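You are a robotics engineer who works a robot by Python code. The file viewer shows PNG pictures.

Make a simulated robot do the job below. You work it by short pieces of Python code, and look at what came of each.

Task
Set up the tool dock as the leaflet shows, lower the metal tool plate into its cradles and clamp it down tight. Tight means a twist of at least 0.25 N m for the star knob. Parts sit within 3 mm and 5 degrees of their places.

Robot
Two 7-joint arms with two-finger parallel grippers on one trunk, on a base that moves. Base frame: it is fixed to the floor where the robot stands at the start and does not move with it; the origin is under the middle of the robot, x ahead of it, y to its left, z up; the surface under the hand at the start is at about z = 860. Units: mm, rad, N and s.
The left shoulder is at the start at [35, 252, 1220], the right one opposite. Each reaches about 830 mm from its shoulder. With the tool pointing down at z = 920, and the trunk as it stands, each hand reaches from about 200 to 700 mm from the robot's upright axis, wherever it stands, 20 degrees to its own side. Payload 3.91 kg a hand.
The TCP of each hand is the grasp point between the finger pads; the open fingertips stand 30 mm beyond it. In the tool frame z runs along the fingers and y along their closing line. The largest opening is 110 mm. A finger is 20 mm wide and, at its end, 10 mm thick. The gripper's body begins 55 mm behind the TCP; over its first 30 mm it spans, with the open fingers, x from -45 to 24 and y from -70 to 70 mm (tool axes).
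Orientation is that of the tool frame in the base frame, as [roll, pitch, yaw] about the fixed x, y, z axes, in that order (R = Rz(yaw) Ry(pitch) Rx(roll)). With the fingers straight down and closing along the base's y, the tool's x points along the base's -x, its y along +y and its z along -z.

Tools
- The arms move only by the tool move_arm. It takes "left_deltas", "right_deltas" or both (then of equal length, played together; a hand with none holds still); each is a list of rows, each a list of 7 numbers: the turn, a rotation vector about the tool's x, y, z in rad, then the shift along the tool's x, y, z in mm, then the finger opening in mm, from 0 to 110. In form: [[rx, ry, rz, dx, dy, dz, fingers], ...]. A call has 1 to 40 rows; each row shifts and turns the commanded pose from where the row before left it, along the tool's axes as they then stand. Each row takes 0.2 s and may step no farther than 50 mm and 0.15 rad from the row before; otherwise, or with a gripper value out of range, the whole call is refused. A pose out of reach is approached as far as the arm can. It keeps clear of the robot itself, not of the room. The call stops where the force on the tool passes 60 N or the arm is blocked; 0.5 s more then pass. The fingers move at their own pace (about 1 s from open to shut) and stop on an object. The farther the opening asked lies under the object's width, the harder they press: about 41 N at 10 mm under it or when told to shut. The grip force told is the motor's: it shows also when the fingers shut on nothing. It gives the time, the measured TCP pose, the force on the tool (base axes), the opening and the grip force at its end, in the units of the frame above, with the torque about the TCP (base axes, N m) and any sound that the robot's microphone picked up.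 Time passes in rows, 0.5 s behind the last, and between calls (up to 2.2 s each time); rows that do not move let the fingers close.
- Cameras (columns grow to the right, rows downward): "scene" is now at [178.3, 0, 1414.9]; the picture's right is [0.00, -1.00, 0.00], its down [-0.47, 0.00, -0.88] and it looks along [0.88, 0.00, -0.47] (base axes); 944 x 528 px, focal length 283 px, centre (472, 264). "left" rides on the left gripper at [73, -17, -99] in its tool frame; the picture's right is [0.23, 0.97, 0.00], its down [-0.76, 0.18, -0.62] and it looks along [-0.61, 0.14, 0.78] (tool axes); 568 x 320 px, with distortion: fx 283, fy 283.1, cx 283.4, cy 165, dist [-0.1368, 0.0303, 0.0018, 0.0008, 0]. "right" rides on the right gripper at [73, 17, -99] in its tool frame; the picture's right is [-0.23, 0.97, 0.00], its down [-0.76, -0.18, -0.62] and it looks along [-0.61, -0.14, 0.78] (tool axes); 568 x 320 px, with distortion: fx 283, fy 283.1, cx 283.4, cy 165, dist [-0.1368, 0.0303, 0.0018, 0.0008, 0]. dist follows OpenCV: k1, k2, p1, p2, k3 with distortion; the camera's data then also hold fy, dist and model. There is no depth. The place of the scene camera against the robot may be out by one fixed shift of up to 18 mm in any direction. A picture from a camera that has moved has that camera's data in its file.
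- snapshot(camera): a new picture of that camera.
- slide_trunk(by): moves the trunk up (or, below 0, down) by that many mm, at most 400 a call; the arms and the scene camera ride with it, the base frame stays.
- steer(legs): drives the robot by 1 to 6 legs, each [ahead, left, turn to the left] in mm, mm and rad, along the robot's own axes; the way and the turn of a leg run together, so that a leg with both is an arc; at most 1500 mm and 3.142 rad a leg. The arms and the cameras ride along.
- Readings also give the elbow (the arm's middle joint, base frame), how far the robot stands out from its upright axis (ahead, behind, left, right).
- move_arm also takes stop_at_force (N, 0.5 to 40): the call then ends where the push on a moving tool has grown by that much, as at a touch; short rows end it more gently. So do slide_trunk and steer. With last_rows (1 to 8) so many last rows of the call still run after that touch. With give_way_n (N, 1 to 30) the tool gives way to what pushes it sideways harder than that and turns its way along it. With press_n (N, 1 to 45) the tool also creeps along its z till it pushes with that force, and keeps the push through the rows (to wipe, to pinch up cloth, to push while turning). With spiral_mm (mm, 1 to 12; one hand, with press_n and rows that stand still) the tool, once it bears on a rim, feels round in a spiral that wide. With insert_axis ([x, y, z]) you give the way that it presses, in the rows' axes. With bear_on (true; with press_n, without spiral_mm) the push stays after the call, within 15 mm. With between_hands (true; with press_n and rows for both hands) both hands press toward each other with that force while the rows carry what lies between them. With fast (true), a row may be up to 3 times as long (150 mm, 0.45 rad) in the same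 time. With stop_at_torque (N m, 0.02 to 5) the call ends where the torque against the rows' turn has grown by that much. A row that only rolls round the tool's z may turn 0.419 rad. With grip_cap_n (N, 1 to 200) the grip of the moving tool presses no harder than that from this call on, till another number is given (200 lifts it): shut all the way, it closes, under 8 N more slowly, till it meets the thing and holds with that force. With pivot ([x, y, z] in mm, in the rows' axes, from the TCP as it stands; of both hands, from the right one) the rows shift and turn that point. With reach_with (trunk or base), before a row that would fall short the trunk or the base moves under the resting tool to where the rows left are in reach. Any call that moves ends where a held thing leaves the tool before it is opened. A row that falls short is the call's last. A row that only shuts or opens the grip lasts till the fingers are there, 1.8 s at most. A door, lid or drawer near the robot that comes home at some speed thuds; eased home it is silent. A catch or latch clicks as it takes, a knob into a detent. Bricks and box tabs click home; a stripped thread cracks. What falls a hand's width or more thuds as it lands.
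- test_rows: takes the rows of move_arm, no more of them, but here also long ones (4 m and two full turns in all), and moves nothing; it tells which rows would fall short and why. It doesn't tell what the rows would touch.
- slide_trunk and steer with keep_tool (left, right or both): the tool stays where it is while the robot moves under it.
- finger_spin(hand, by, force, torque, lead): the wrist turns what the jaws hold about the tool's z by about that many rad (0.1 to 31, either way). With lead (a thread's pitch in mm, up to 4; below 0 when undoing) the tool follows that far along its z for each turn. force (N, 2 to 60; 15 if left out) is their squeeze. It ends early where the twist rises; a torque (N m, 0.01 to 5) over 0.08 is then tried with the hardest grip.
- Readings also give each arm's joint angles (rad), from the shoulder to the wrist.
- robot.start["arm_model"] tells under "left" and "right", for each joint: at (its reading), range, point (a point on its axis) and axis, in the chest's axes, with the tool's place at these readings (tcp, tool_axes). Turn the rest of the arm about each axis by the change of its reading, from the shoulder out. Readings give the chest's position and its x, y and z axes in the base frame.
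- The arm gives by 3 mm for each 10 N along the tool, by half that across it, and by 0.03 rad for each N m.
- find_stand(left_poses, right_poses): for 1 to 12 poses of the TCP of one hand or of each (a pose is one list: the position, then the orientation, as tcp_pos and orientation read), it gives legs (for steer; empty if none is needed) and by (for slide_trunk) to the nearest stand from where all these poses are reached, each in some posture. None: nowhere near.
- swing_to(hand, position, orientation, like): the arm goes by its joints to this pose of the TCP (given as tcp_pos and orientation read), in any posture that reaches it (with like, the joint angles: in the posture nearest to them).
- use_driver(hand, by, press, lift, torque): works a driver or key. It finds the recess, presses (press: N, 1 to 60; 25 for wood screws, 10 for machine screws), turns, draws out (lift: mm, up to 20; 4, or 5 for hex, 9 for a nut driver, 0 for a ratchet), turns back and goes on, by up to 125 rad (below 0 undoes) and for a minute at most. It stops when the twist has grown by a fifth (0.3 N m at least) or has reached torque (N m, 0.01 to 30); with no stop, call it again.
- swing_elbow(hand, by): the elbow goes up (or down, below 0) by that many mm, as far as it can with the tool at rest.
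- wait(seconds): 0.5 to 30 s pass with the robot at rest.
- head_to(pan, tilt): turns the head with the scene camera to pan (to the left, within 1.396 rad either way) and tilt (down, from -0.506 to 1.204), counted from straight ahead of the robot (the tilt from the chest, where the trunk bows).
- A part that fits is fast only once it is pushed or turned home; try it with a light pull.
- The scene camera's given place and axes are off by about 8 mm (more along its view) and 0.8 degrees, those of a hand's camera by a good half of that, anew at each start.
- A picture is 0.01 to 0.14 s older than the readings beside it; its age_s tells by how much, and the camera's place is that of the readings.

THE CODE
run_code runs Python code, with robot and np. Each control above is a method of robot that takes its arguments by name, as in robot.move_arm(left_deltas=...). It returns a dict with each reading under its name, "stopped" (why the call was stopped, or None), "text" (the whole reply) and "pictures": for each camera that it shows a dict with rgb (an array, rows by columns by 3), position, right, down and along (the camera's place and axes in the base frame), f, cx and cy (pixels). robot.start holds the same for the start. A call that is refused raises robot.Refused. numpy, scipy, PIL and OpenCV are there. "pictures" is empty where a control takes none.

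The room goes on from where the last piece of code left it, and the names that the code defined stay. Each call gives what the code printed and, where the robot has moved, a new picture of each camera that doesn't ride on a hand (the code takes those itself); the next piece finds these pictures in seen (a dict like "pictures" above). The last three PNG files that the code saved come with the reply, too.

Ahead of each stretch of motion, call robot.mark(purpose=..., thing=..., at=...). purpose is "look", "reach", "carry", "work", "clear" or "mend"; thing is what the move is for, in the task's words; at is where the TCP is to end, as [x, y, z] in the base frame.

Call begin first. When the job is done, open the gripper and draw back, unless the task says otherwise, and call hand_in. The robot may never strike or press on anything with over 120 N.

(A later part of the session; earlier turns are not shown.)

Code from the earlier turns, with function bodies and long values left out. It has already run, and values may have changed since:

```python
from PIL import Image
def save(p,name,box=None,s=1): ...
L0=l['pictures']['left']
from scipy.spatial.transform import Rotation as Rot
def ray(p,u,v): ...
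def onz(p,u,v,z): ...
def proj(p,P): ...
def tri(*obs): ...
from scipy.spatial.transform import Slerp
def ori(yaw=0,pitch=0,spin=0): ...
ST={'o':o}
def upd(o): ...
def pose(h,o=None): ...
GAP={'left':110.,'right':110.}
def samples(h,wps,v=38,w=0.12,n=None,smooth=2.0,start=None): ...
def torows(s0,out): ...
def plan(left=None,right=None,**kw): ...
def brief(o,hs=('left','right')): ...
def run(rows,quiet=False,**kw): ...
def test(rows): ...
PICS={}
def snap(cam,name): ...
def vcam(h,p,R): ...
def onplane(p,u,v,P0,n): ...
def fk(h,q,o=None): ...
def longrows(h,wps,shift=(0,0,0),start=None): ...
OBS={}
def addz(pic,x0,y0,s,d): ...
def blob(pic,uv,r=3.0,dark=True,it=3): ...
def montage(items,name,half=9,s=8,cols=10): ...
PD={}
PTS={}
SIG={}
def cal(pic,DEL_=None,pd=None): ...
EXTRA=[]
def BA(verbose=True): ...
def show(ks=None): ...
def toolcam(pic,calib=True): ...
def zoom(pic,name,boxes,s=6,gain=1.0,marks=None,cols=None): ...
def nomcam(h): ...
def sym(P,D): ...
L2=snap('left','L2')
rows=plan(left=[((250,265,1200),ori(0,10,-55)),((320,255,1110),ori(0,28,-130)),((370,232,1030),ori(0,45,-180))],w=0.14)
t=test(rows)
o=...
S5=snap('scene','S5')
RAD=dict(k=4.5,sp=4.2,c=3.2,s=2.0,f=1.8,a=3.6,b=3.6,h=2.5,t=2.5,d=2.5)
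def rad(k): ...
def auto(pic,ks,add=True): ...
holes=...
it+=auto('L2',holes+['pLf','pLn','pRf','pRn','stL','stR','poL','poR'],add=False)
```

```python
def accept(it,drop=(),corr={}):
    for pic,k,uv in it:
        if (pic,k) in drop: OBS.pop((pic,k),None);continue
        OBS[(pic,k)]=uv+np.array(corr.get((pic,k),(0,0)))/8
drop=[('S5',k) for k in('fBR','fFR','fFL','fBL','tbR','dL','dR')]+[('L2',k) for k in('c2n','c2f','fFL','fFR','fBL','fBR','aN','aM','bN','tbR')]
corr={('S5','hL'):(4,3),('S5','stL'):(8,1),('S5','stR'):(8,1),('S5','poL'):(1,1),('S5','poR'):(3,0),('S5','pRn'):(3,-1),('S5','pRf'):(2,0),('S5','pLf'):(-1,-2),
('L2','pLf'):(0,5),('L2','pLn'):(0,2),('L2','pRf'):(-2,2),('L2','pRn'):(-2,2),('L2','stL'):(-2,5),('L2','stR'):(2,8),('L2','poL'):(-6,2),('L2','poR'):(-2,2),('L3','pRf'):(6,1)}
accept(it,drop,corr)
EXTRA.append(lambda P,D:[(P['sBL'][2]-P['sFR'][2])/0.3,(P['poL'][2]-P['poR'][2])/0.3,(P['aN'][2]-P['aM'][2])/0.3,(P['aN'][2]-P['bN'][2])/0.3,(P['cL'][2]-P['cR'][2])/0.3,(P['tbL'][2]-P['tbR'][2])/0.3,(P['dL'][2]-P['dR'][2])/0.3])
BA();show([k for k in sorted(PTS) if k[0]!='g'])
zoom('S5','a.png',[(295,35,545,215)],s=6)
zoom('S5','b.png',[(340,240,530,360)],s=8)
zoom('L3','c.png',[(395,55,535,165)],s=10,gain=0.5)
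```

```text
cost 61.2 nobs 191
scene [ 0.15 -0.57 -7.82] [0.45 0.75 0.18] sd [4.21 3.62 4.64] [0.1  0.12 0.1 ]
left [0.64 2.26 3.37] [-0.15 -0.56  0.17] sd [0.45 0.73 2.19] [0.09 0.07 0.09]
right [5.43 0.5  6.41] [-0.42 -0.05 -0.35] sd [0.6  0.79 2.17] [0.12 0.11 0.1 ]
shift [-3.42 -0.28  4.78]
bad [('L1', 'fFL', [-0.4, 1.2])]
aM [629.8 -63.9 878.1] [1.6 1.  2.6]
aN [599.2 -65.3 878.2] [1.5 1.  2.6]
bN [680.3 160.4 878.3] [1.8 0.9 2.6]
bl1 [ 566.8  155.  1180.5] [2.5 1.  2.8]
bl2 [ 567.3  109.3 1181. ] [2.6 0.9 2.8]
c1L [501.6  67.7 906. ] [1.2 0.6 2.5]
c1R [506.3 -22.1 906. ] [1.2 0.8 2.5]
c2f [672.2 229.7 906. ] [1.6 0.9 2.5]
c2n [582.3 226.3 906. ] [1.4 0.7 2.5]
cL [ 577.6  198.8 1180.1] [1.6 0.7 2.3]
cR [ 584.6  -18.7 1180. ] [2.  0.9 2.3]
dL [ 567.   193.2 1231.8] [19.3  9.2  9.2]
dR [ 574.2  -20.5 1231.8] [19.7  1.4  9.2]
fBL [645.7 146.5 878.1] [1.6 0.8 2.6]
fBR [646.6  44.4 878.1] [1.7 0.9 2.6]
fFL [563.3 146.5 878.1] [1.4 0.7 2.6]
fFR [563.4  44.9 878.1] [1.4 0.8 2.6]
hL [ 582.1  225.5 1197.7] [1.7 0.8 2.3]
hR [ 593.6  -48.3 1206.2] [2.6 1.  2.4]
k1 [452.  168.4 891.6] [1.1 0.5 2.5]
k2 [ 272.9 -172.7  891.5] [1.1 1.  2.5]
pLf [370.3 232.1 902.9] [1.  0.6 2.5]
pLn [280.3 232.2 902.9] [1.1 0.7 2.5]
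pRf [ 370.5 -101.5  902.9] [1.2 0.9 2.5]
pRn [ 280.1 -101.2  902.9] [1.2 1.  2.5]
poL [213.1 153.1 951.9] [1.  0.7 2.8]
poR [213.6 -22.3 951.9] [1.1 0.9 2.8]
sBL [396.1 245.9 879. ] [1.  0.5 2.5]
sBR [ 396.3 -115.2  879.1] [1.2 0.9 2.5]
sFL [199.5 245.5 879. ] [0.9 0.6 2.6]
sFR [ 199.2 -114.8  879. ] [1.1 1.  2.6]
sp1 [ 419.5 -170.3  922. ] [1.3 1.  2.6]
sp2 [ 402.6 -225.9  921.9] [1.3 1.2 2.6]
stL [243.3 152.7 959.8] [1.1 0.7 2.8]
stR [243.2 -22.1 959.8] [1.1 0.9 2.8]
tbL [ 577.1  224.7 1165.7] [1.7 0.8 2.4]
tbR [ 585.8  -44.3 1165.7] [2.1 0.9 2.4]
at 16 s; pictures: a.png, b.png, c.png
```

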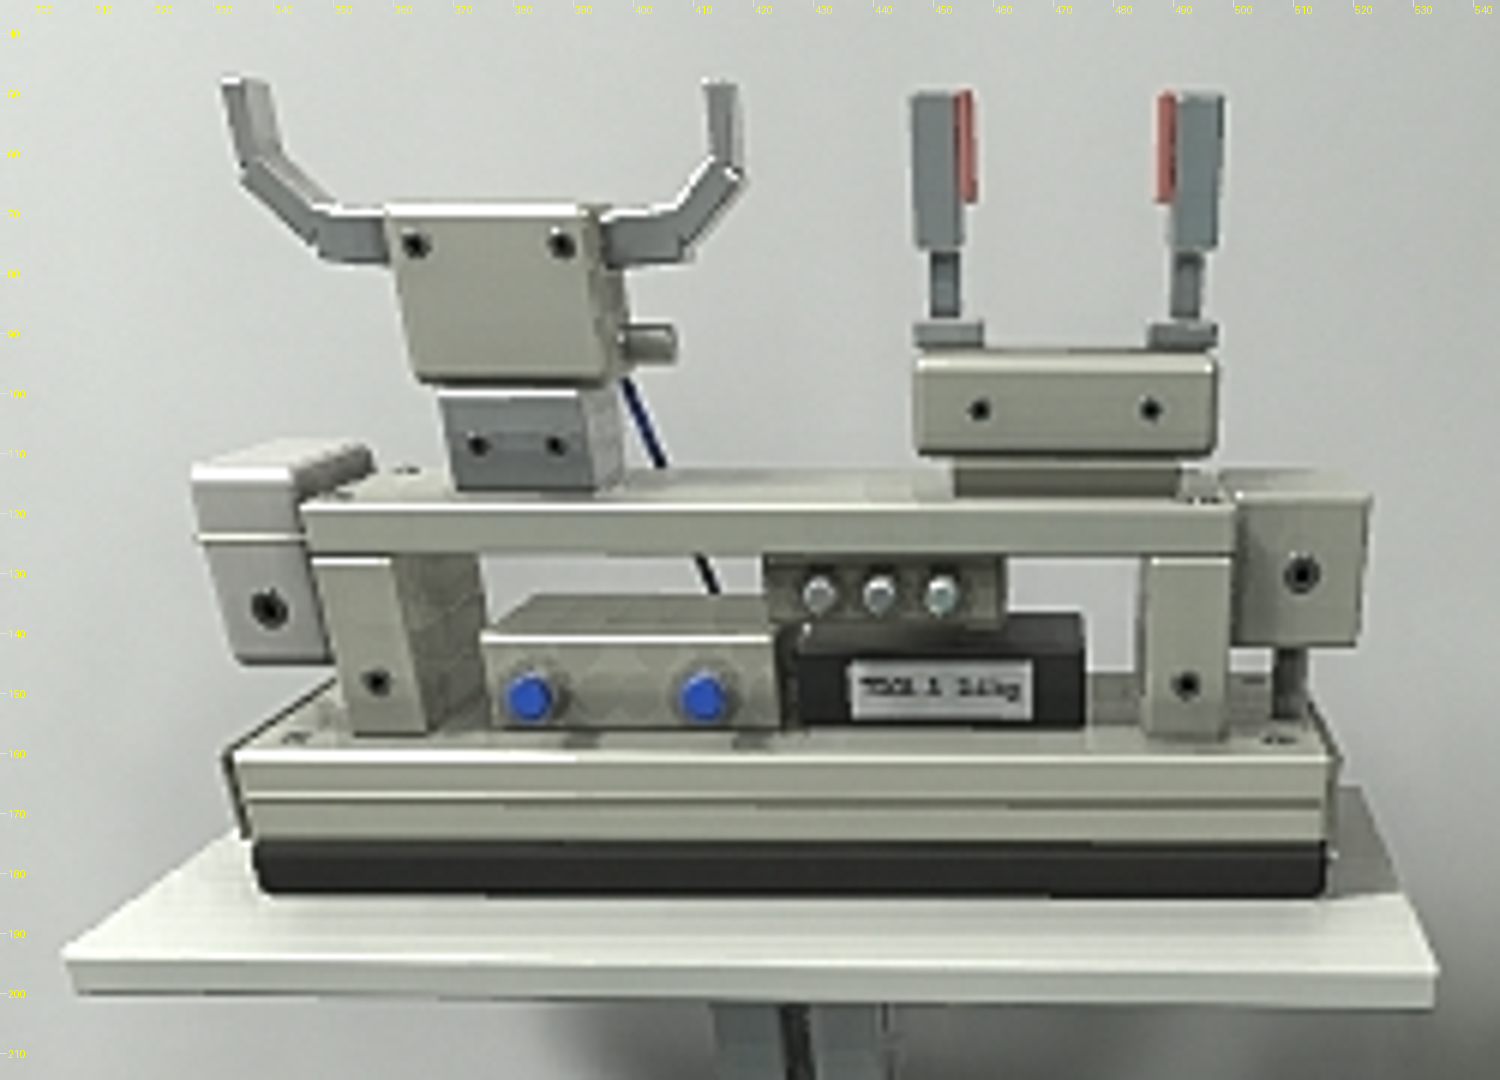

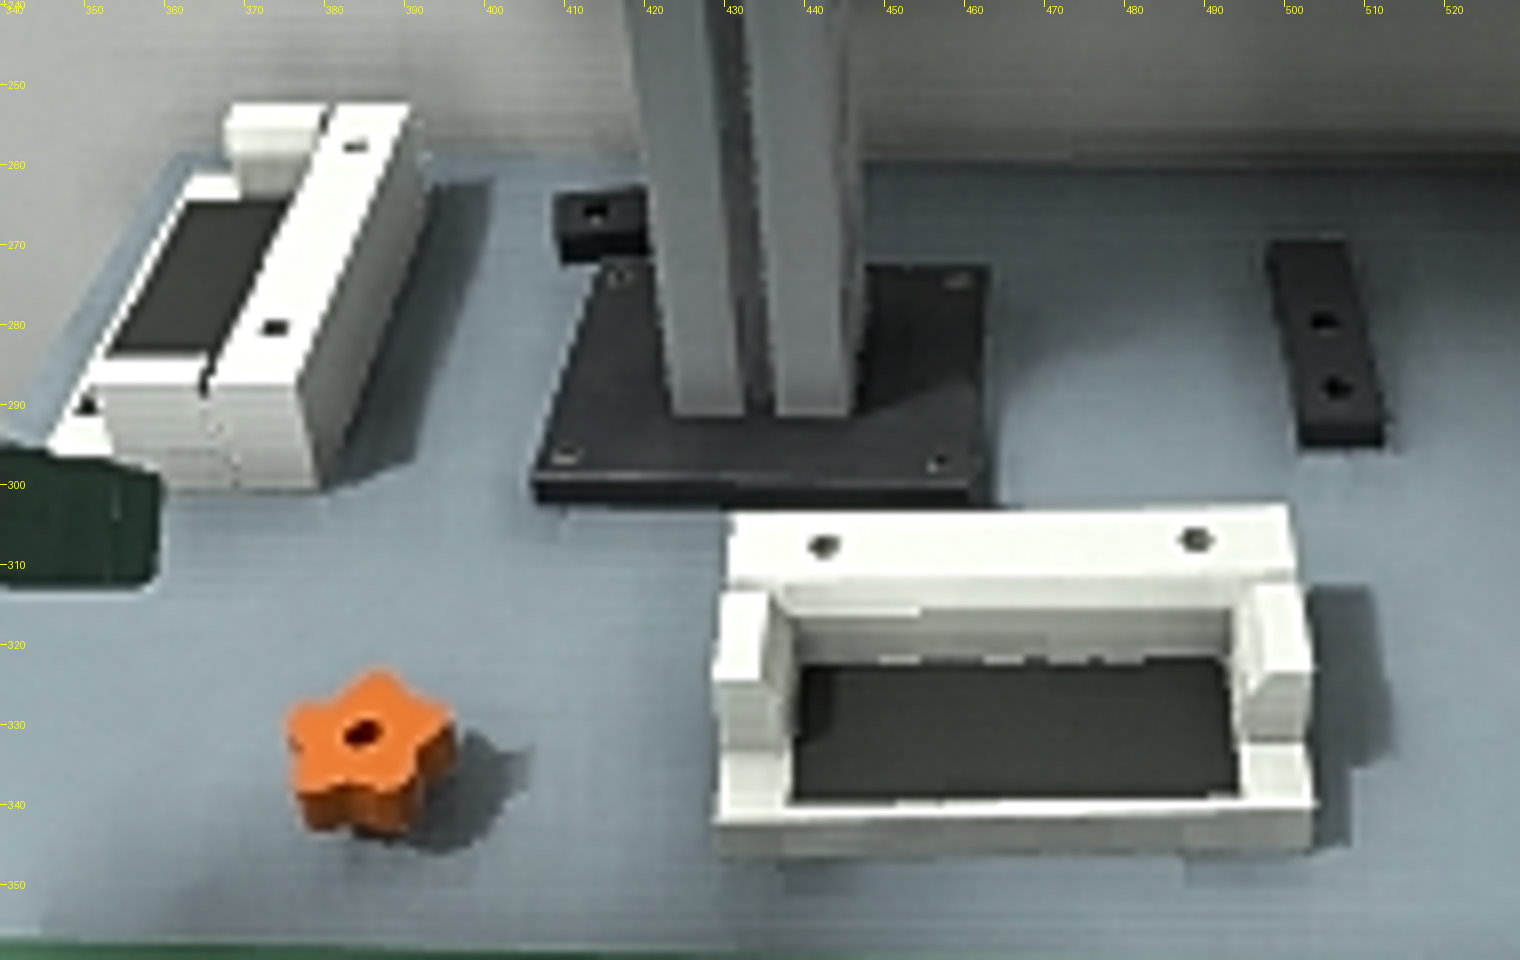

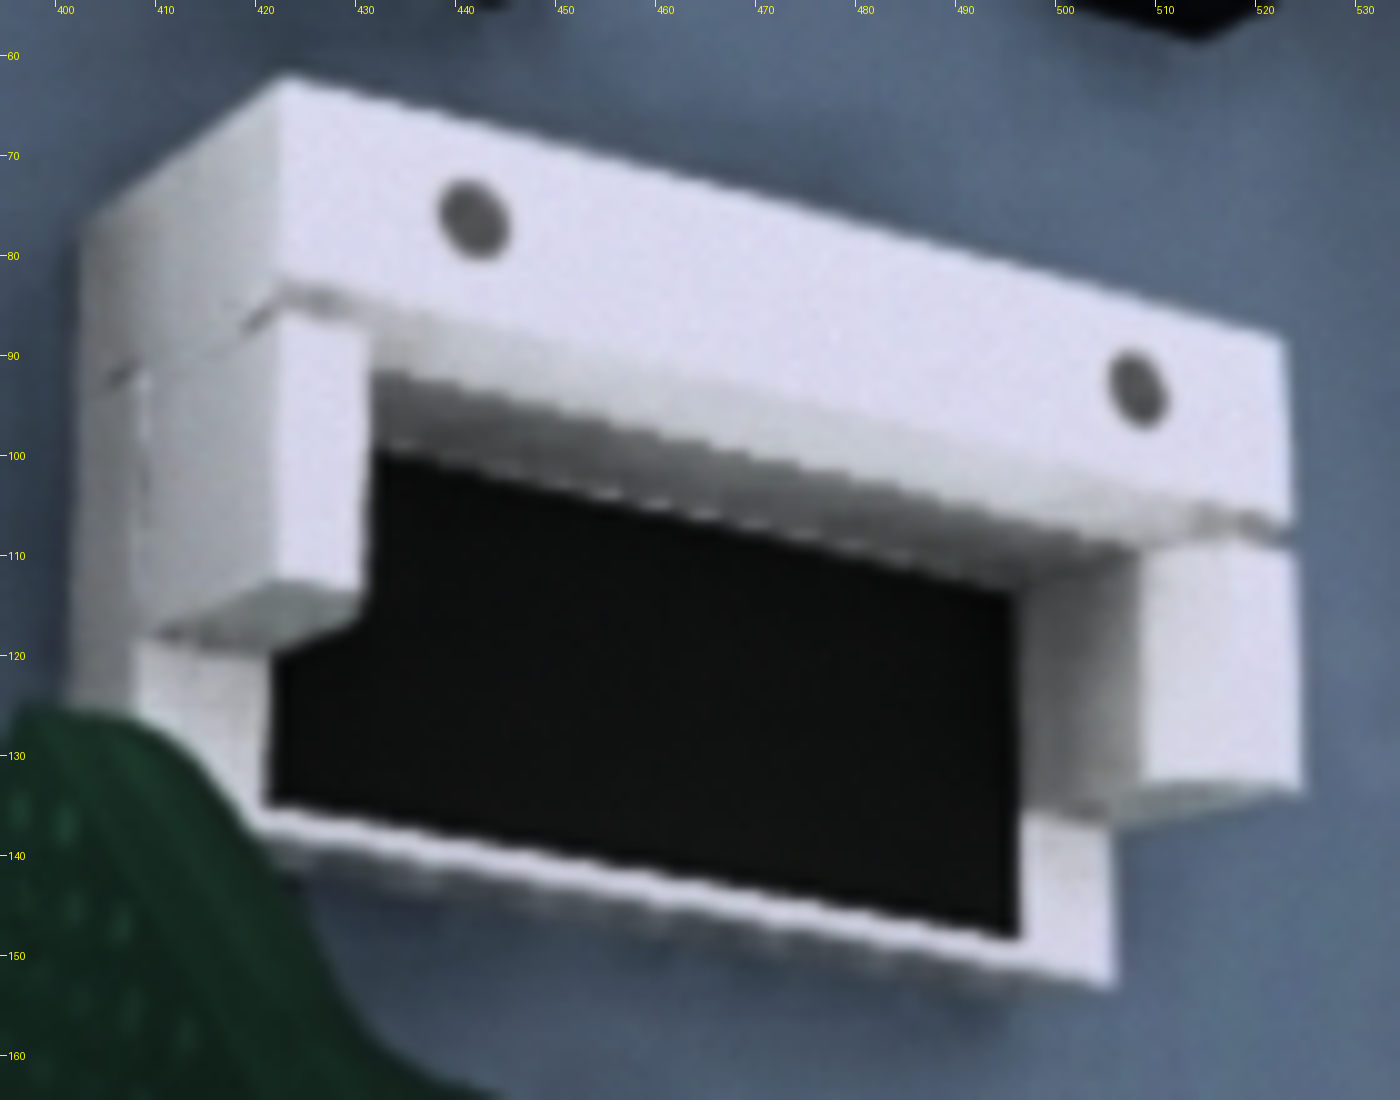

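```python
def Z(x0,y0,s): return lambda X,Y:(x0+X/s-.5,y0+Y/s-.5)
zl=Z(395,55,10);zs=Z(340,240,8);zt=Z(295,35,6)
cL3,cS5=cal('L3'),cal('S5')
m=(PTS['c1L']+PTS['c1R'])/2;e1=(PTS['c1L']-PTS['c1R']);e1/=np.linalg.norm(e1);e2=np.cross([0,0,1],e1)
def loc(P): P=np.array(P)-m;return np.array([P@e1,P@e2,P[2]]).round(1)
for n,a in dict(outL=(280,72),outR=(1286,340),inL=(280,287),inR=(1294,522),sideLo=(274,580),sideLi=(364,594),sideRi=(1143,782),sideRo=(1304,790)).items(): print(n,loc(onz(cL3,*zl(*a),m[2])))
for n,a,b in [('pad backR',(1012,594),(1225,657)),('pad frontR',(1022,940),(1240,797)),('pad frontL',(264,805),(787,805)),('floor FR',(1117,988),(1316,803))]:
    X,e=tri((cL3,*zl(*a)),(cS5,*zs(*b)));print(n,loc(X),e)
print('inner chamfer low',loc(onplane(cL3,*zl(700,445),m+e2*15,e2)), loc(onplane(cL3,*zl(700,522),m+e2*15,e2)))
print('bottom back L',loc(onplane(cL3,*zl(82,226),m+e1*67.5,e1)))
print('shelf FL',tri((cS5,*zt(63,957)),(cal('L0'),100+1015/5-.5,783/5-.5),(cal('S0'),280+64/4-.5,180+595/4-.5),(cal('R0'),1078/2,272/2)))
print('shelf FR',tri((cS5,*zt(1438,970)),(cal('S0'),280+963/4-.5,180+592/4-.5),(cal('R0'),633/2,347/2)))
print('under',onplane(cS5,*zt(74,992),(525,0,0),np.array([1.,0,0])),onplane(cS5,*zt(1435,1007),(525,0,0),np.array([1.,0,0])))
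f=fk('left',ST['o']['left_joint angles']);print(f[2],f[3][5])
W=f[2][5];a6=f[3][5];u=np.cross(a6,[1,0,0]);u/=np.linalg.norm(u);v=np.cross(a6,u)
pts=[W+a6*s+r*(u*np.cos(t)+v*np.sin(t)) for s in(-35,35) for r in (45,) for t in np.linspace(0,6.28,40)]
zoom('S5','a.png',[(0,180,380,410)],s=4,marks=np.vstack([proj(cS5,pts),proj(cS5,[cal('L3')['position']])]))
print('table',[onz(cS5,u_,v_,868).round() for u_,v_ in [(361,258.5),(195,527),(520,260)]], onz(cal('L2'),1078/3,39/3,868))
```

```text
outL [ 68.4 -11.1   0. ]
outR [-68.2 -11.1   0. ]
inL [68.2 12.6  0. ]
inR [-68.2  11.1   0. ]
sideLo [68.3 43.6  0. ]
sideLi [57.9 43.2  0. ]
sideRi [-44.1  45.7   0. ]
sideRo [-68.5  42.6   0. ]
pad backR [-51.3  16.3 -23.7] [0.3, 0.3]
pad frontR [-51.1  59.2 -23.2] [0.4, 0.4]
pad frontL [ 51.8  58.8 -24.3] [0.3, 0.3]
floor FR [-67.9  61.7 -24. ] [0.5, 0.5]
inner chamfer low [ 9.1 15.  -8.5] [ -7.8  15.  -27.4]
bottom back L [ 67.5 -10.5 -39.6]
shelf FL (array([ 517.5,  272.7, 1125.6]), [1.0, 1.6, 1.9, 1.2])
shelf FR (array([ 513.7,  -82.1, 1128.2]), [0.3, 1.0, 1.0])
under [ 525.    276.81 1112.68] [ 525.    -84.67 1113.59]
[[ -55.87  181.9  1103.85]
 [ -55.87  251.9  1103.85]
 [  -6.34  337.54 1117.37]
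 [ 134.51  521.99 1153.42]
 [ 186.98  433.86 1160.18]
 [ 237.96  231.3  1161.69]
 [ 276.94  231.51 1122.8 ]] [0.69 0.18 0.7 ]
table [array([725., 313., 868.]), array([186., 309., 868.]), array([ 731., -112.,  868.])] [151.   313.93 868.  ]
at 16 s; pictures: a.png
```

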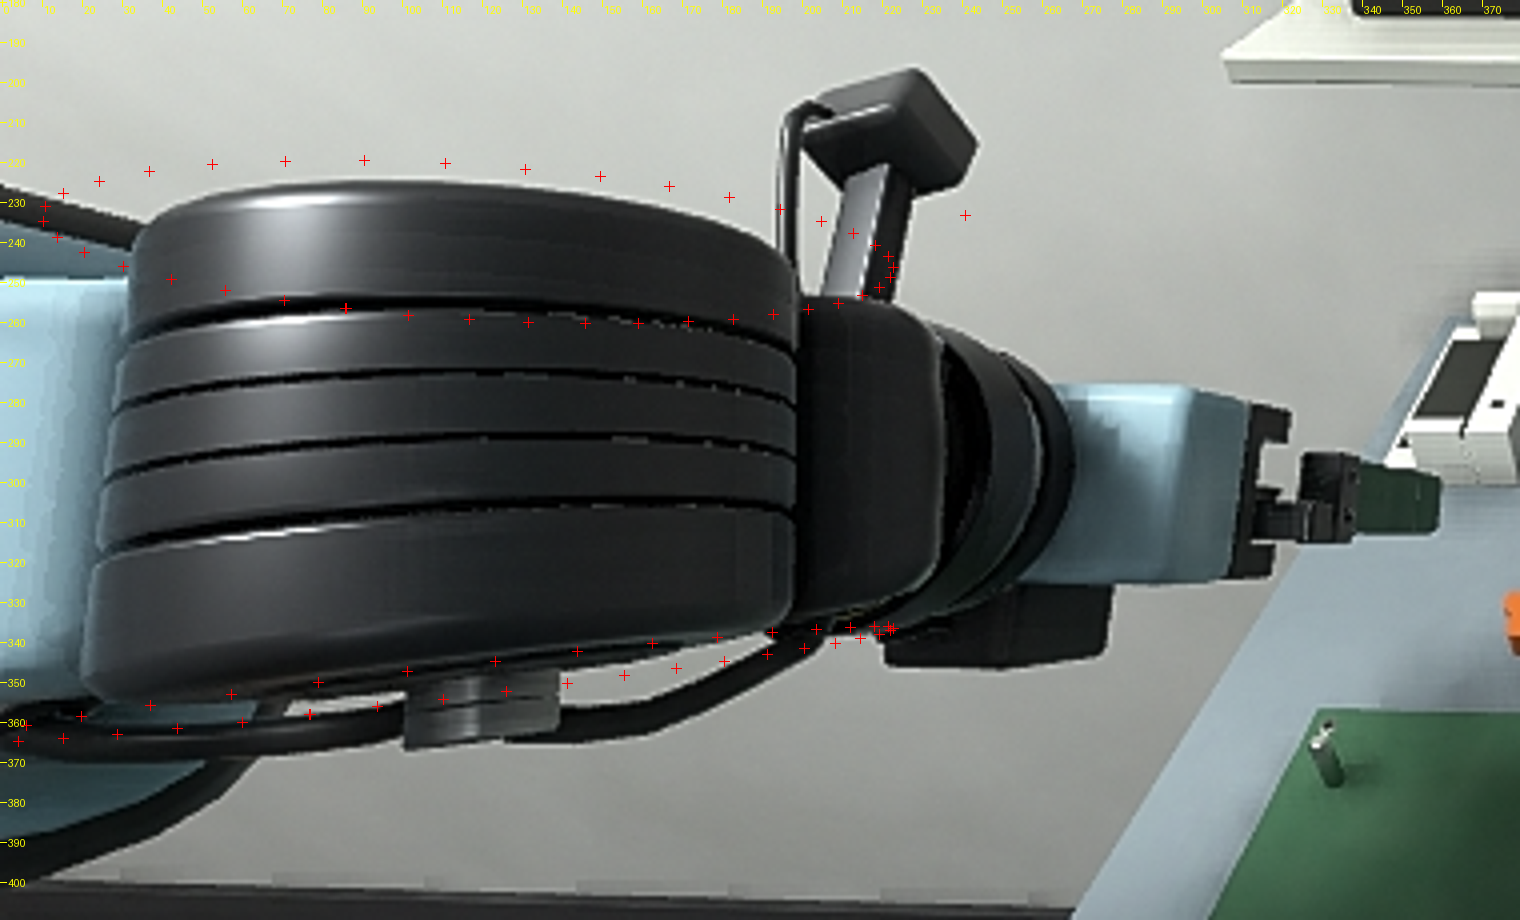

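```python
def cradle(a,b,side):
    m=(a+b)/2;e1=b-a;e1[2]=0;e1/=np.linalg.norm(e1);e2=np.cross([0,0,1],e1)*side
    return m,e1,e2,np.degrees(np.arctan2(e1[1],e1[0]))
m2,e1,e2,yw=cradle(PTS['c2n'],PTS['c2f'],1)
g=m2+2*e2-14*e1;print(g,yw)
Rg=ori(yw,55,180)
wl=[((465,226,942),ori(yw,55,180),60),((g[0]-6,g[1],938),Rg,52)]
seq=wl+[((g[0],g[1],910),Rg),((g[0],g[1],930),Rg),((470,228,975),Rg),((400,60,985),ori(0,55,180)),((340,-99,975),ori(0,55,180)),((311,-99,920),ori(0,55,180))]
print(robot.test_rows(left_deltas=longrows('left',seq))['text'])
rows=plan(left=wl,v=32);t=test(rows)
robot.mark(purpose='reach',thing='cradle',at=[g[0],g[1],910])
if 'every row' in t['text']:
    o=run(rows); L4=snap('left','L4'); zoom('L4','l.png',[(0,0,568,320)],s=3,marks=proj(cal('L4'),[PTS[k] for k in('c2n','c2f','bN','fFL','fBL')]))
```

```text
[613.17 229.46 906.05] 2.169537737904926
every row is in reach
11 rows: every row is in reach
t 18.2 stopped: None
left [607.1, 230.0, 939.4] [3.141, -0.961, 0.041] F [0.0, -0.3, 0.0] T [0.0, -0.01, 0.04] gap 52.7 gf 0.0 
   q [2.119, 0.644, -1.784, 1.482, -2.464, 0.892, 1.304] elbow [226.9, 430.4, 1103.9]
  > left joints allow a turn about the tool's z of: [4.887, -2.443]
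at 18 s; pictures: scene, l.png
```

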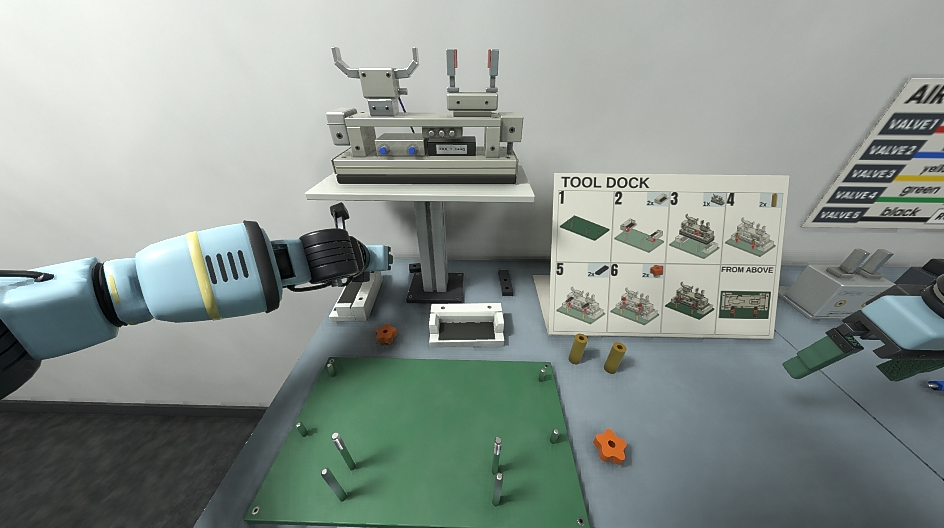

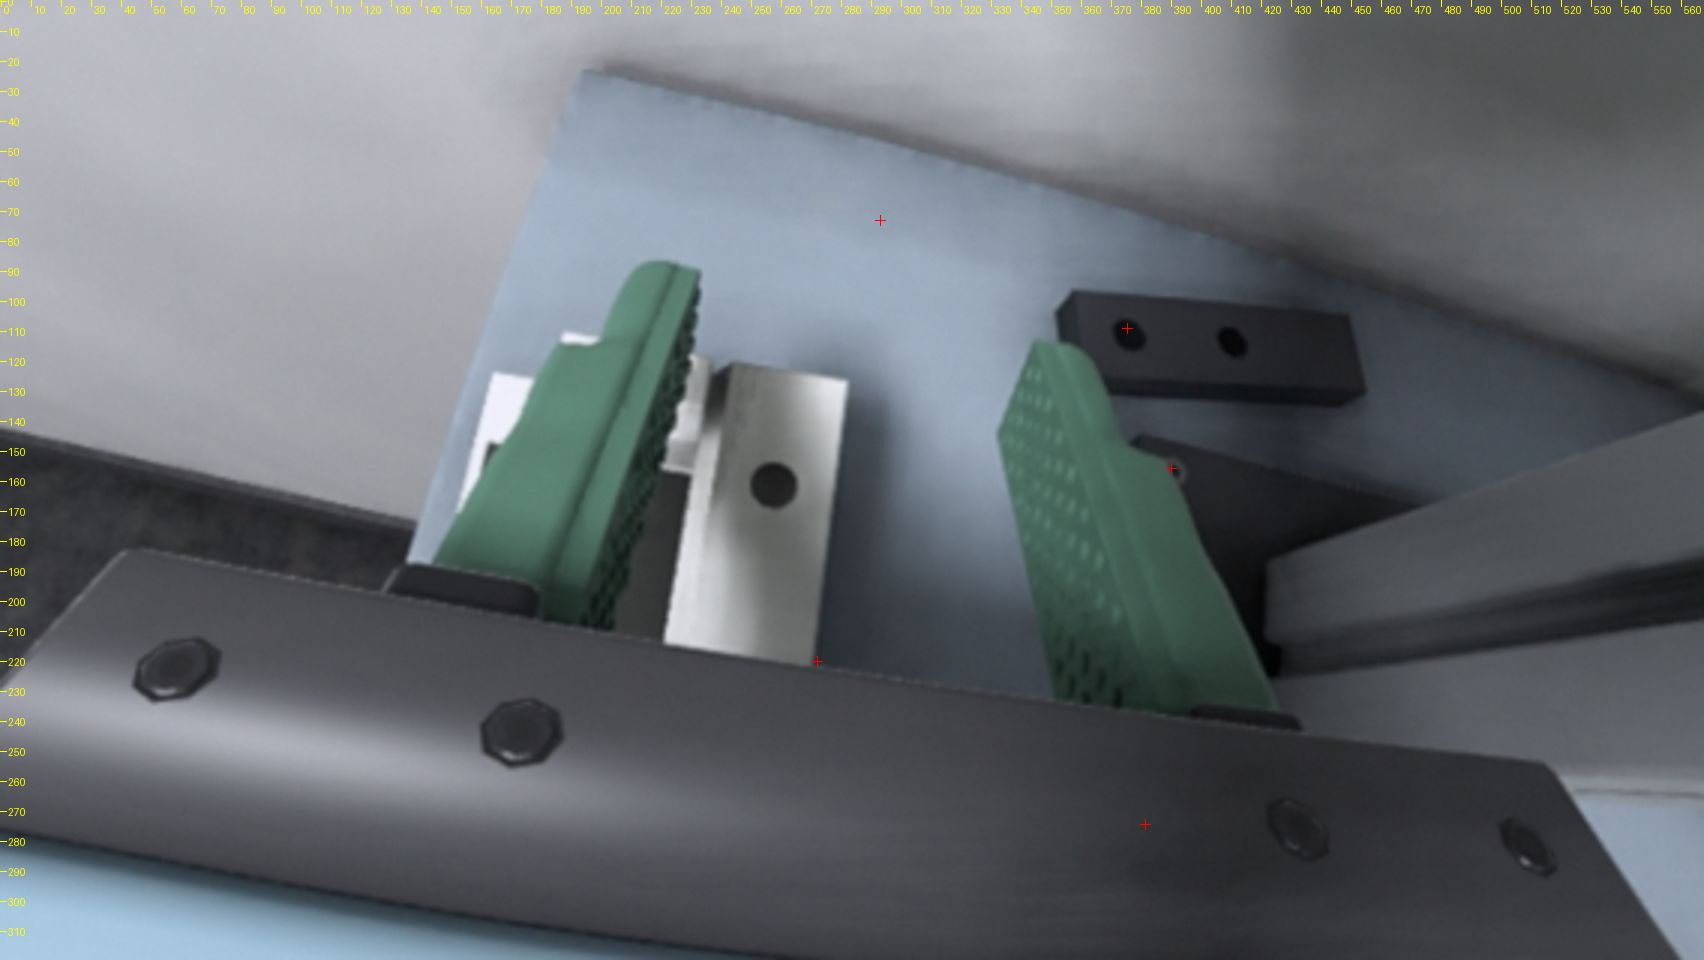

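```python
print(ST['o']['text'])
S6=snap('scene','S6'); L4b=snap('left','L4b')
zoom('S6','a.png',[('S5',310,235,430,355),('S6',310,235,430,355)],s=7)
d=np.abs(S6['rgb'].astype(float)-S5['rgb'].astype(float)).mean(2); Image.fromarray(np.clip(d*4,0,255).astype(np.uint8)).resize((1416,792)).save('b.png')
c=cal('L4');print(onz(c,*blob('L4',(257.5,161.3),10),906),onz(cal('L4b'),*blob('L4b',(257.5,161.3),10),906))
for a in [(730,362),(848,380),(812,665),(665,643),(493,372)]: print(onz(c,a[0]/3-.5,a[1]/3-.5,906))
```

```text
time_s: 18.2
left_tcp_pos: [607.1, 230.0, 939.4]
left_orientation: [3.141, -0.961, 0.041]
left_ft_force: [0.0, -0.3, 0.0]
left_torque: [0.0, -0.01, 0.04]
left_finger_gap: 52.7
left_gripper_force: 0.0
left_joint angles: [2.119, 0.644, -1.784, 1.482, -2.464, 0.892, 1.304]
left_elbow: [226.9, 430.4, 1103.9]
right_tcp_pos: [326.8, -463.3, 990.6]
right_orientation: [-3.14, 0.208, 3.14]
right_ft_force: [-0.2, -0.5, -0.5]
right_torque: [0.02, 0.01, -0.02]
right_finger_gap: 109.6
right_gripper_force: 0.1
right_joint angles: [2.121, 1.456, -1.381, 1.941, -1.585, 1.593, -2.656]
right_elbow: [7.6, -579.3, 1109.7]
left joints allow a turn about the tool's z of: [4.887, -2.443]
trunk travel left (down, up): [-366.0, 148.0]
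robot x, y, heading: [-128.9, 0.5, 0.003]
stands out: [767.0, 302.0, 503.0, 645.0]
chest position: [-74.9, -0.1, 1112.6]
chest axes: [[0.8698, 0.0, -0.4934], [0.0, 1.0, 0.0001], [0.4934, -0.0001, 0.8698]]
head pan, tilt: [0.037, 0.611]
[611.6  239.78 906.  ] [611.6  239.78 906.  ]
[633.38 252.51 906.  ]
[635.24 230.05 906.  ]
[581.45 227.05 906.  ]
[580.27 252.38 906.  ]
[621.26 293.89 906.  ]
at 18 s; pictures: a.png, b.png
```

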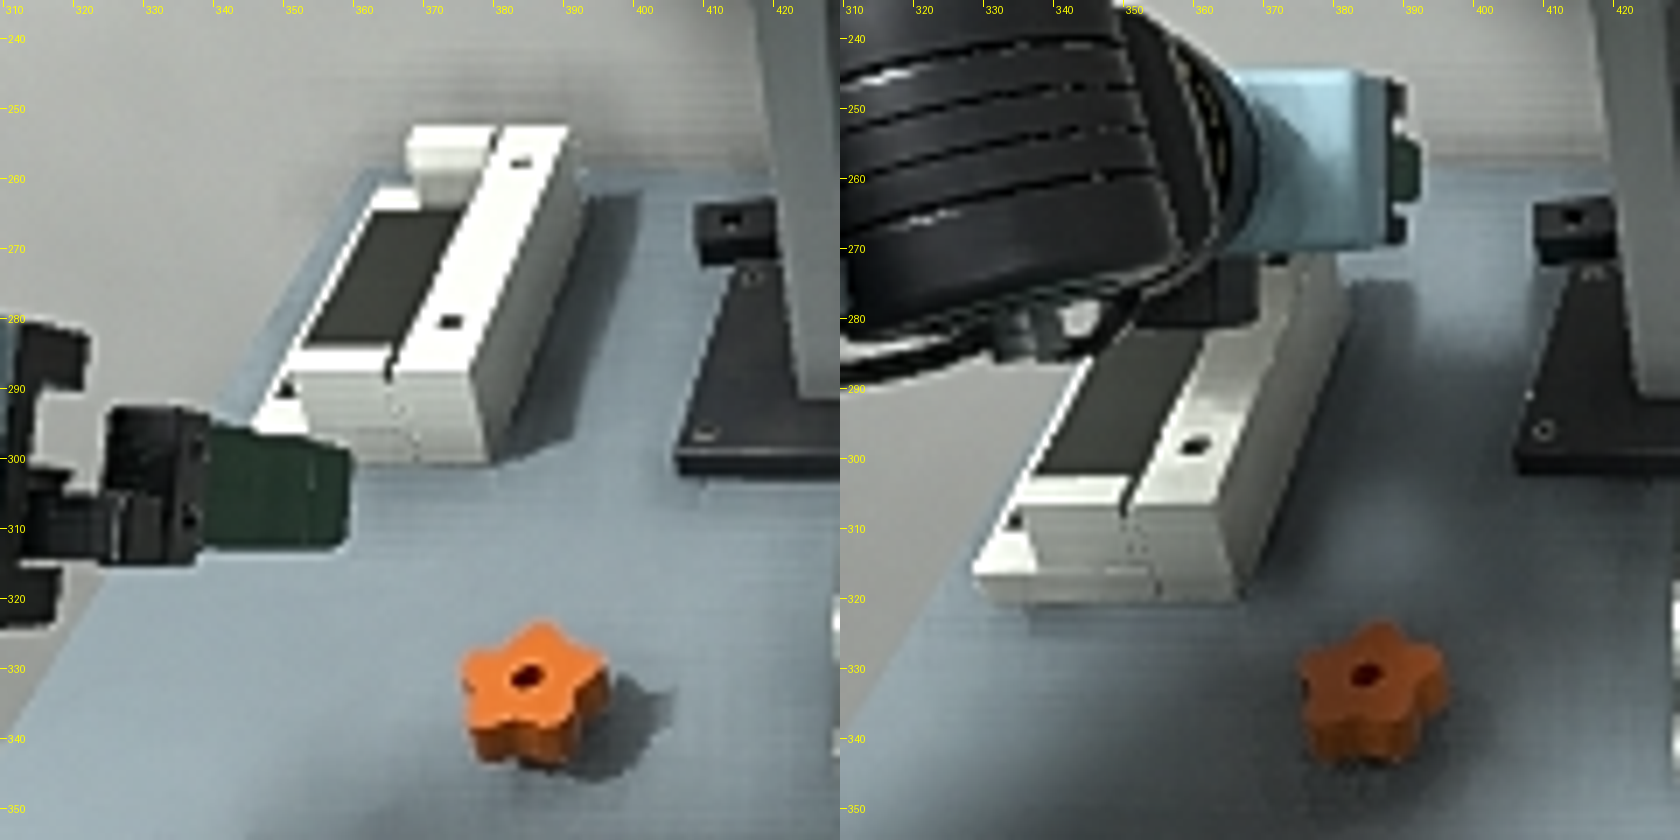

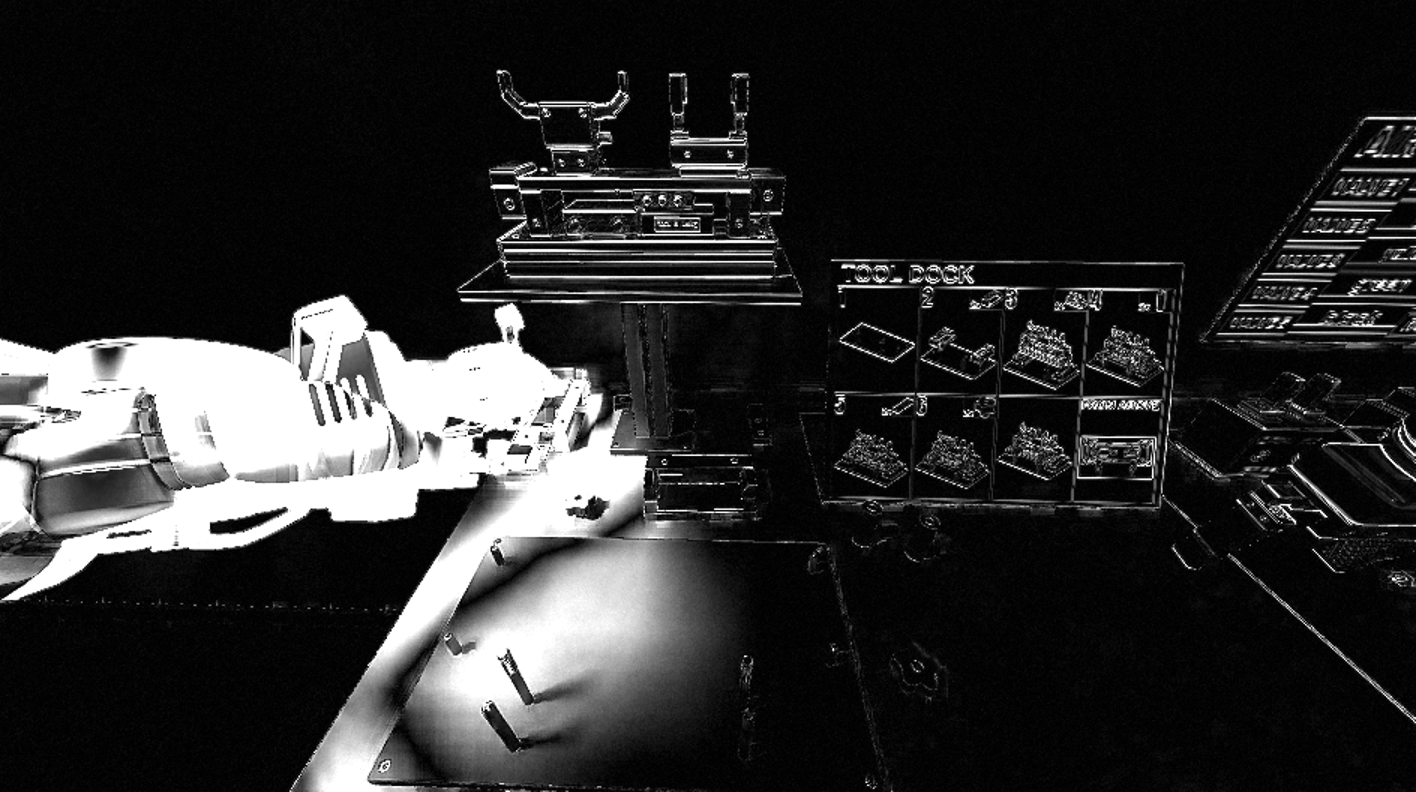

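```python
OBS[('L4','e2f')]=blob('L4',(257.5,161.3),10)
OBS[('L4','bN')]=blob('L4',(376,111),7.5);OBS[('L4','bM')]=blob('L4',(410.3,113.6),7)
OBS[('S6','e2n')]=blob('S6',(360.2,298.2),3);OBS[('S6','e2f')]=blob('S6',(371.8,271.4),2);SIG[('S6','e2f')]=0.8
it=[('L4',k,OBS[('L4',k)]) for k in('e2f','bN','bM')]+[('S6',k,OBS[('S6',k)]) for k in('e2n','e2f')]
it2=auto('S6',['sFL','sFR','sBR','k1','k2','sp1','sp2','c1L','c1R','aN','aM','bN','hR','cL','cR'])
montage(it+it2,'a.png',half=12,s=6)
EXTRA.append(lambda P,D:[(P['e2f'][2]-P['c2f'][2])/0.3,(P['bM'][2]-P['bN'][2])/0.3])
BA();show(['e2f','bN','bM','aN','aM','c1L','c1R','pRn','pRf','pLn','pLf','sBL'])
en=onz(cal('S6'),*OBS[('S6','e2n')],PTS['e2f'][2]);print(en,np.linalg.norm(en-PTS['e2f']))
q=toolcam('L4')
for X,Y in[(700,268),(1033,342),(997,434)]: print(onplane(q,X/3-.5,Y/3-.5,(0,0,30),np.array([0,0,1.])))
```

```text
cost 64.9 nobs 211
scene [ 0.16 -0.21 -7.97] [0.41 0.76 0.18] sd [4.21 3.58 4.6 ] [0.09 0.11 0.09]
left [0.59 2.1  4.6 ] [-0.09 -0.56  0.17] sd [0.44 0.71 2.07] [0.08 0.07 0.09]
right [5.4  0.35 7.6 ] [-0.36 -0.06 -0.36] sd [0.6  0.77 2.05] [0.12 0.11 0.09]
shift [-2.72 -0.3   4.06]
bad [('L1', 'fFL', [-0.4, 1.3])]
e2f [612.7 239.8 904.9] [1.2 0.6 2.3]
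bN [679.5 160.  877.4] [1.5 0.7 2.4]
bM [686.1 130.5 877.4] [1.5 0.9 2.4]
aN [598.8 -65.3 877.3] [1.4 0.9 2.4]
aM [629.3 -63.8 877.2] [1.5 0.9 2.4]
c1L [501.4  67.6 904.9] [1.1 0.6 2.3]
c1R [506.1 -22.1 904.9] [1.2 0.7 2.3]
pRn [ 280.1 -101.3  901.7] [1.1 1.  2.4]
pRf [ 370.4 -101.5  901.8] [1.1 0.9 2.4]
pLn [280.3 232.1 901.7] [1.1 0.7 2.4]
pLf [370.3 232.  901.7] [1.  0.5 2.4]
sBL [396.  245.8 877.8] [1.  0.5 2.4]
[522.73 234.68 904.9 ] 90.13237056876899
[ 11.57 -28.04  30.  ]
[10.74 28.01 30.  ]
[-8.44 28.05 30.  ]
at 18 s; pictures: a.png
```

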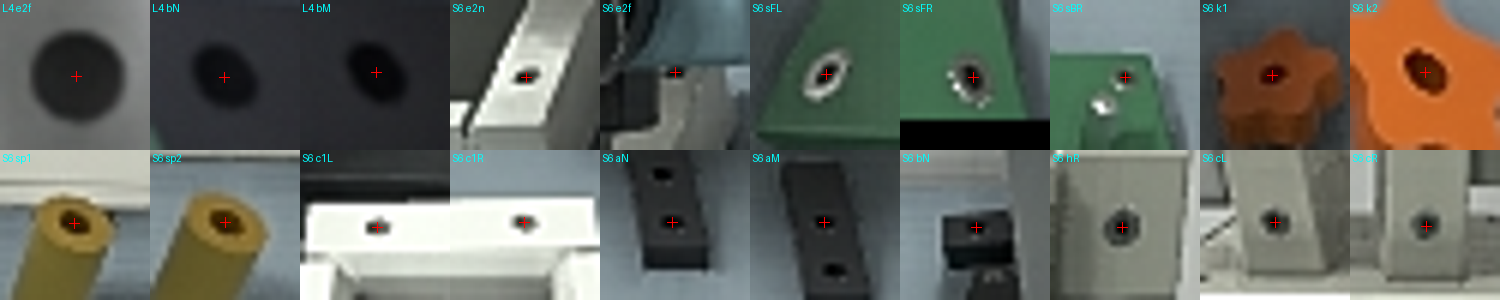

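```python
m2,e1,e2,yw=cradle(en,PTS['e2f'],1)
g=m2+2*e2-15*e1;print(g,yw)
Rg=ori(yw,55,180)
robot.mark(purpose='reach',thing='cradle',at=[g[0],g[1],907])
o=run(plan(left=[((g[0]+10,g[1]+.5,936),Rg,48),((g[0],g[1],916),Rg,46)],v=22))
L5=snap('left','L5')
def line(h,target,R=None,gap=None,step=2.0):
    p0,R0_=pose(h);R=R0_ if R is None else R;target=np.array(target,float)
    n=max(1,int(np.ceil(np.linalg.norm(target-p0)/step)));sl=Slerp([0,1],Rot.from_matrix([R0_,R]))
    return {h+'_deltas':torows((p0,R0_),[(p0+(target-p0)*k/n,sl(k/n).as_matrix(),GAP[h] if gap is None else gap) for k in range(1,n+1)])}
zoom('L5','l.png',[(130,0,430,240)],s=5,marks=proj(cal('L5'),[PTS['e2f'],en,m2]))
```

```text
[552.64 238.39 904.9 ] 3.2617498437704713
t 20.0 stopped: None
left [552.6, 238.5, 916.2] [3.133, -0.96, 0.059] F [0.5, -1.0, -0.5] T [-0.04, 0.02, 0.0] gap 46.6 gf 0.1 
   q [2.065, 0.766, -1.77, 1.726, -2.595, 0.998, 1.426] elbow [201.8, 461.1, 1087.6]
  > left joints allow a turn about the tool's z of: [5.061, -2.269]
at 20 s; pictures: scene, l.png
```

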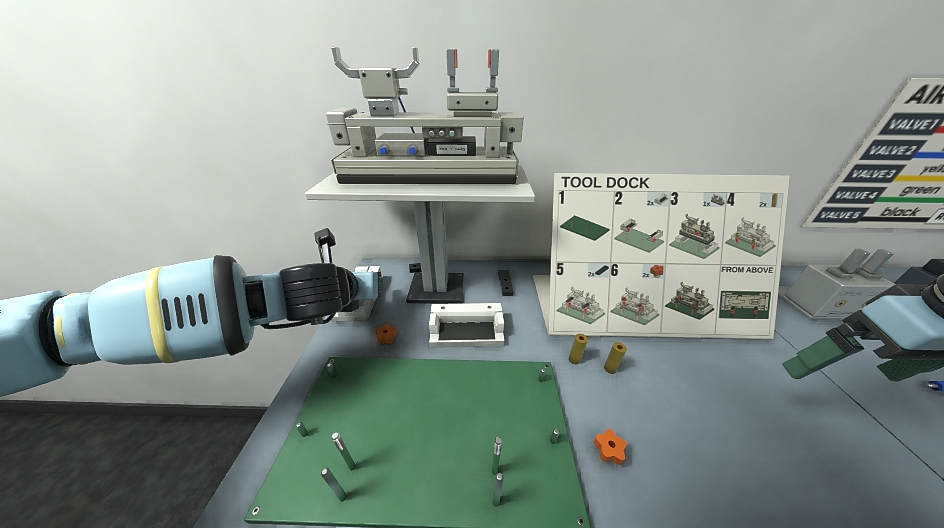

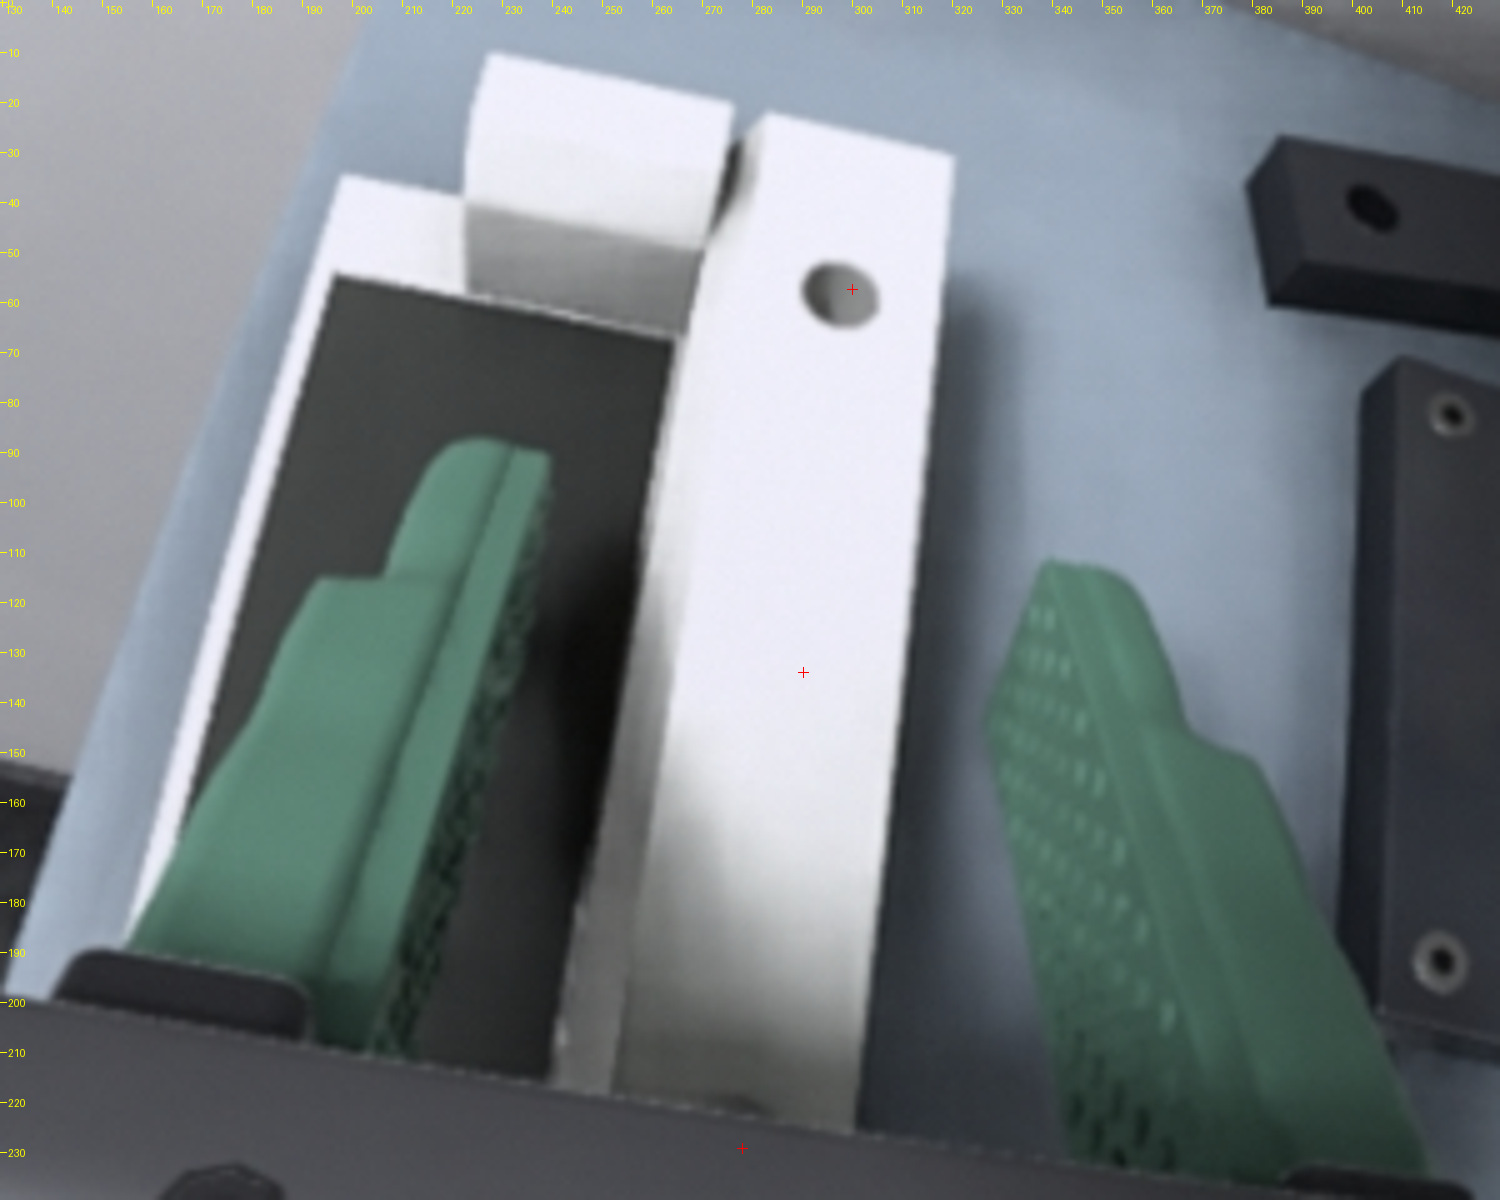

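```python
OBS[('L5','e2f')]=np.array([130+840/5-.5,294/5-.5]);OBS[('L5','fFL')]=blob('L5',(418,191.8),3.5);OBS[('L5','fBL')]=blob('L5',(420,82.3),3);OBS[('L5','bN')]=blob('L5',(404,41),7)
BA();show(['e2f','bN','fFL','pRn','pRf'])
for k,v in PD.items(): print(k,v[:3],np.degrees(v[3:]))
o=run(line('left',(g[0],g[1]+0.6,899),step=1.7),stop_at_force=3)
```

```text
cost 67.2 nobs 215
scene [ 0.15 -0.08 -7.5 ] [0.38 0.78 0.19] sd [4.21 3.58 4.59] [0.09 0.11 0.09]
left [0.67 2.05 4.83] [-0.08 -0.59  0.2 ] sd [0.44 0.68 2.02] [0.08 0.07 0.09]
right [5.37 0.34 7.8 ] [-0.35 -0.09 -0.36] sd [0.6  0.76 2.  ] [0.11 0.11 0.09]
shift [-3.06 -0.46  4.15]
bad [('L1', 'fFL', [-0.4, 1.3])]
e2f [613.  240.3 903.7] [1.2 0.5 2.1]
bN [680.2 159.8 875.9] [1.4 0.6 2.2]
fFL [564.  146.2 875.7] [1.1 0.5 2.1]
pRn [ 280.2 -101.8  900.5] [1.1 0.9 2.2]
pRf [ 370.6 -102.   900.6] [1.1 0.8 2.2]
L0 [0.09 0.25 0.18] [ 0.01 -0.09  0.  ]
L1 [ 0.09 -0.09 -0.12] [ 0.    0.05 -0.02]
R0 [ 0.14 -0.17  0.06] [-0.05 -0.03 -0.02]
S0 [-0.   -0.14 -0.14] [-0.02  0.03  0.02]
S2 [ 0.07  0.04 -0.12] [ 0.01  0.   -0.02]
S3 [-0.01 -0.04 -0.06] [-0.01 -0.01 -0.01]
TL [ 0.48 -0.22  0.18] [0.06 0.03 0.02]
TR [0.03 0.3  0.15] [-0.03  0.01 -0.03]
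L2 [0.04 0.05 0.01] [0.02 0.03 0.06]
L3 [-0.57 -0.1  -0.46] [ 0.03  0.08 -0.06]
S5 [-0.09  0.09  0.19] [ 0.01 -0.02  0.  ]
L4 [0.19 0.44 0.07] [ 0.03 -0.02  0.02]
S6 [0.01 0.05 0.14] [-0.   -0.01 -0.01]
L5 [ 0.03 -0.38  0.25] [-0.03 -0.03 -0.02]
t 23.1 stopped: stopped in row 11 (left hand): the force on the tool changed by as much as was asked; the commanded pose now lies on the row's line, as far along as the tool got
left [553.5, 237.5, 901.3] [3.135, -0.96, 0.057] F [-0.4, -0.4, 0.3] T [0.02, -0.01, -0.01] gap 46.6 gf 0.1 
   q [2.053, 0.756, -1.796, 1.714, -2.627, 0.981, 1.461] elbow [204.9, 460.3, 1086.0]
  > left joints allow a turn about the tool's z of: [5.061, -2.094]
  > stopped in row 11 (left hand): the force on the tool changed by as much as was asked; the commanded pose now lies on the row's line, as far along as the tool got
at 23 s; pictures: scene
```

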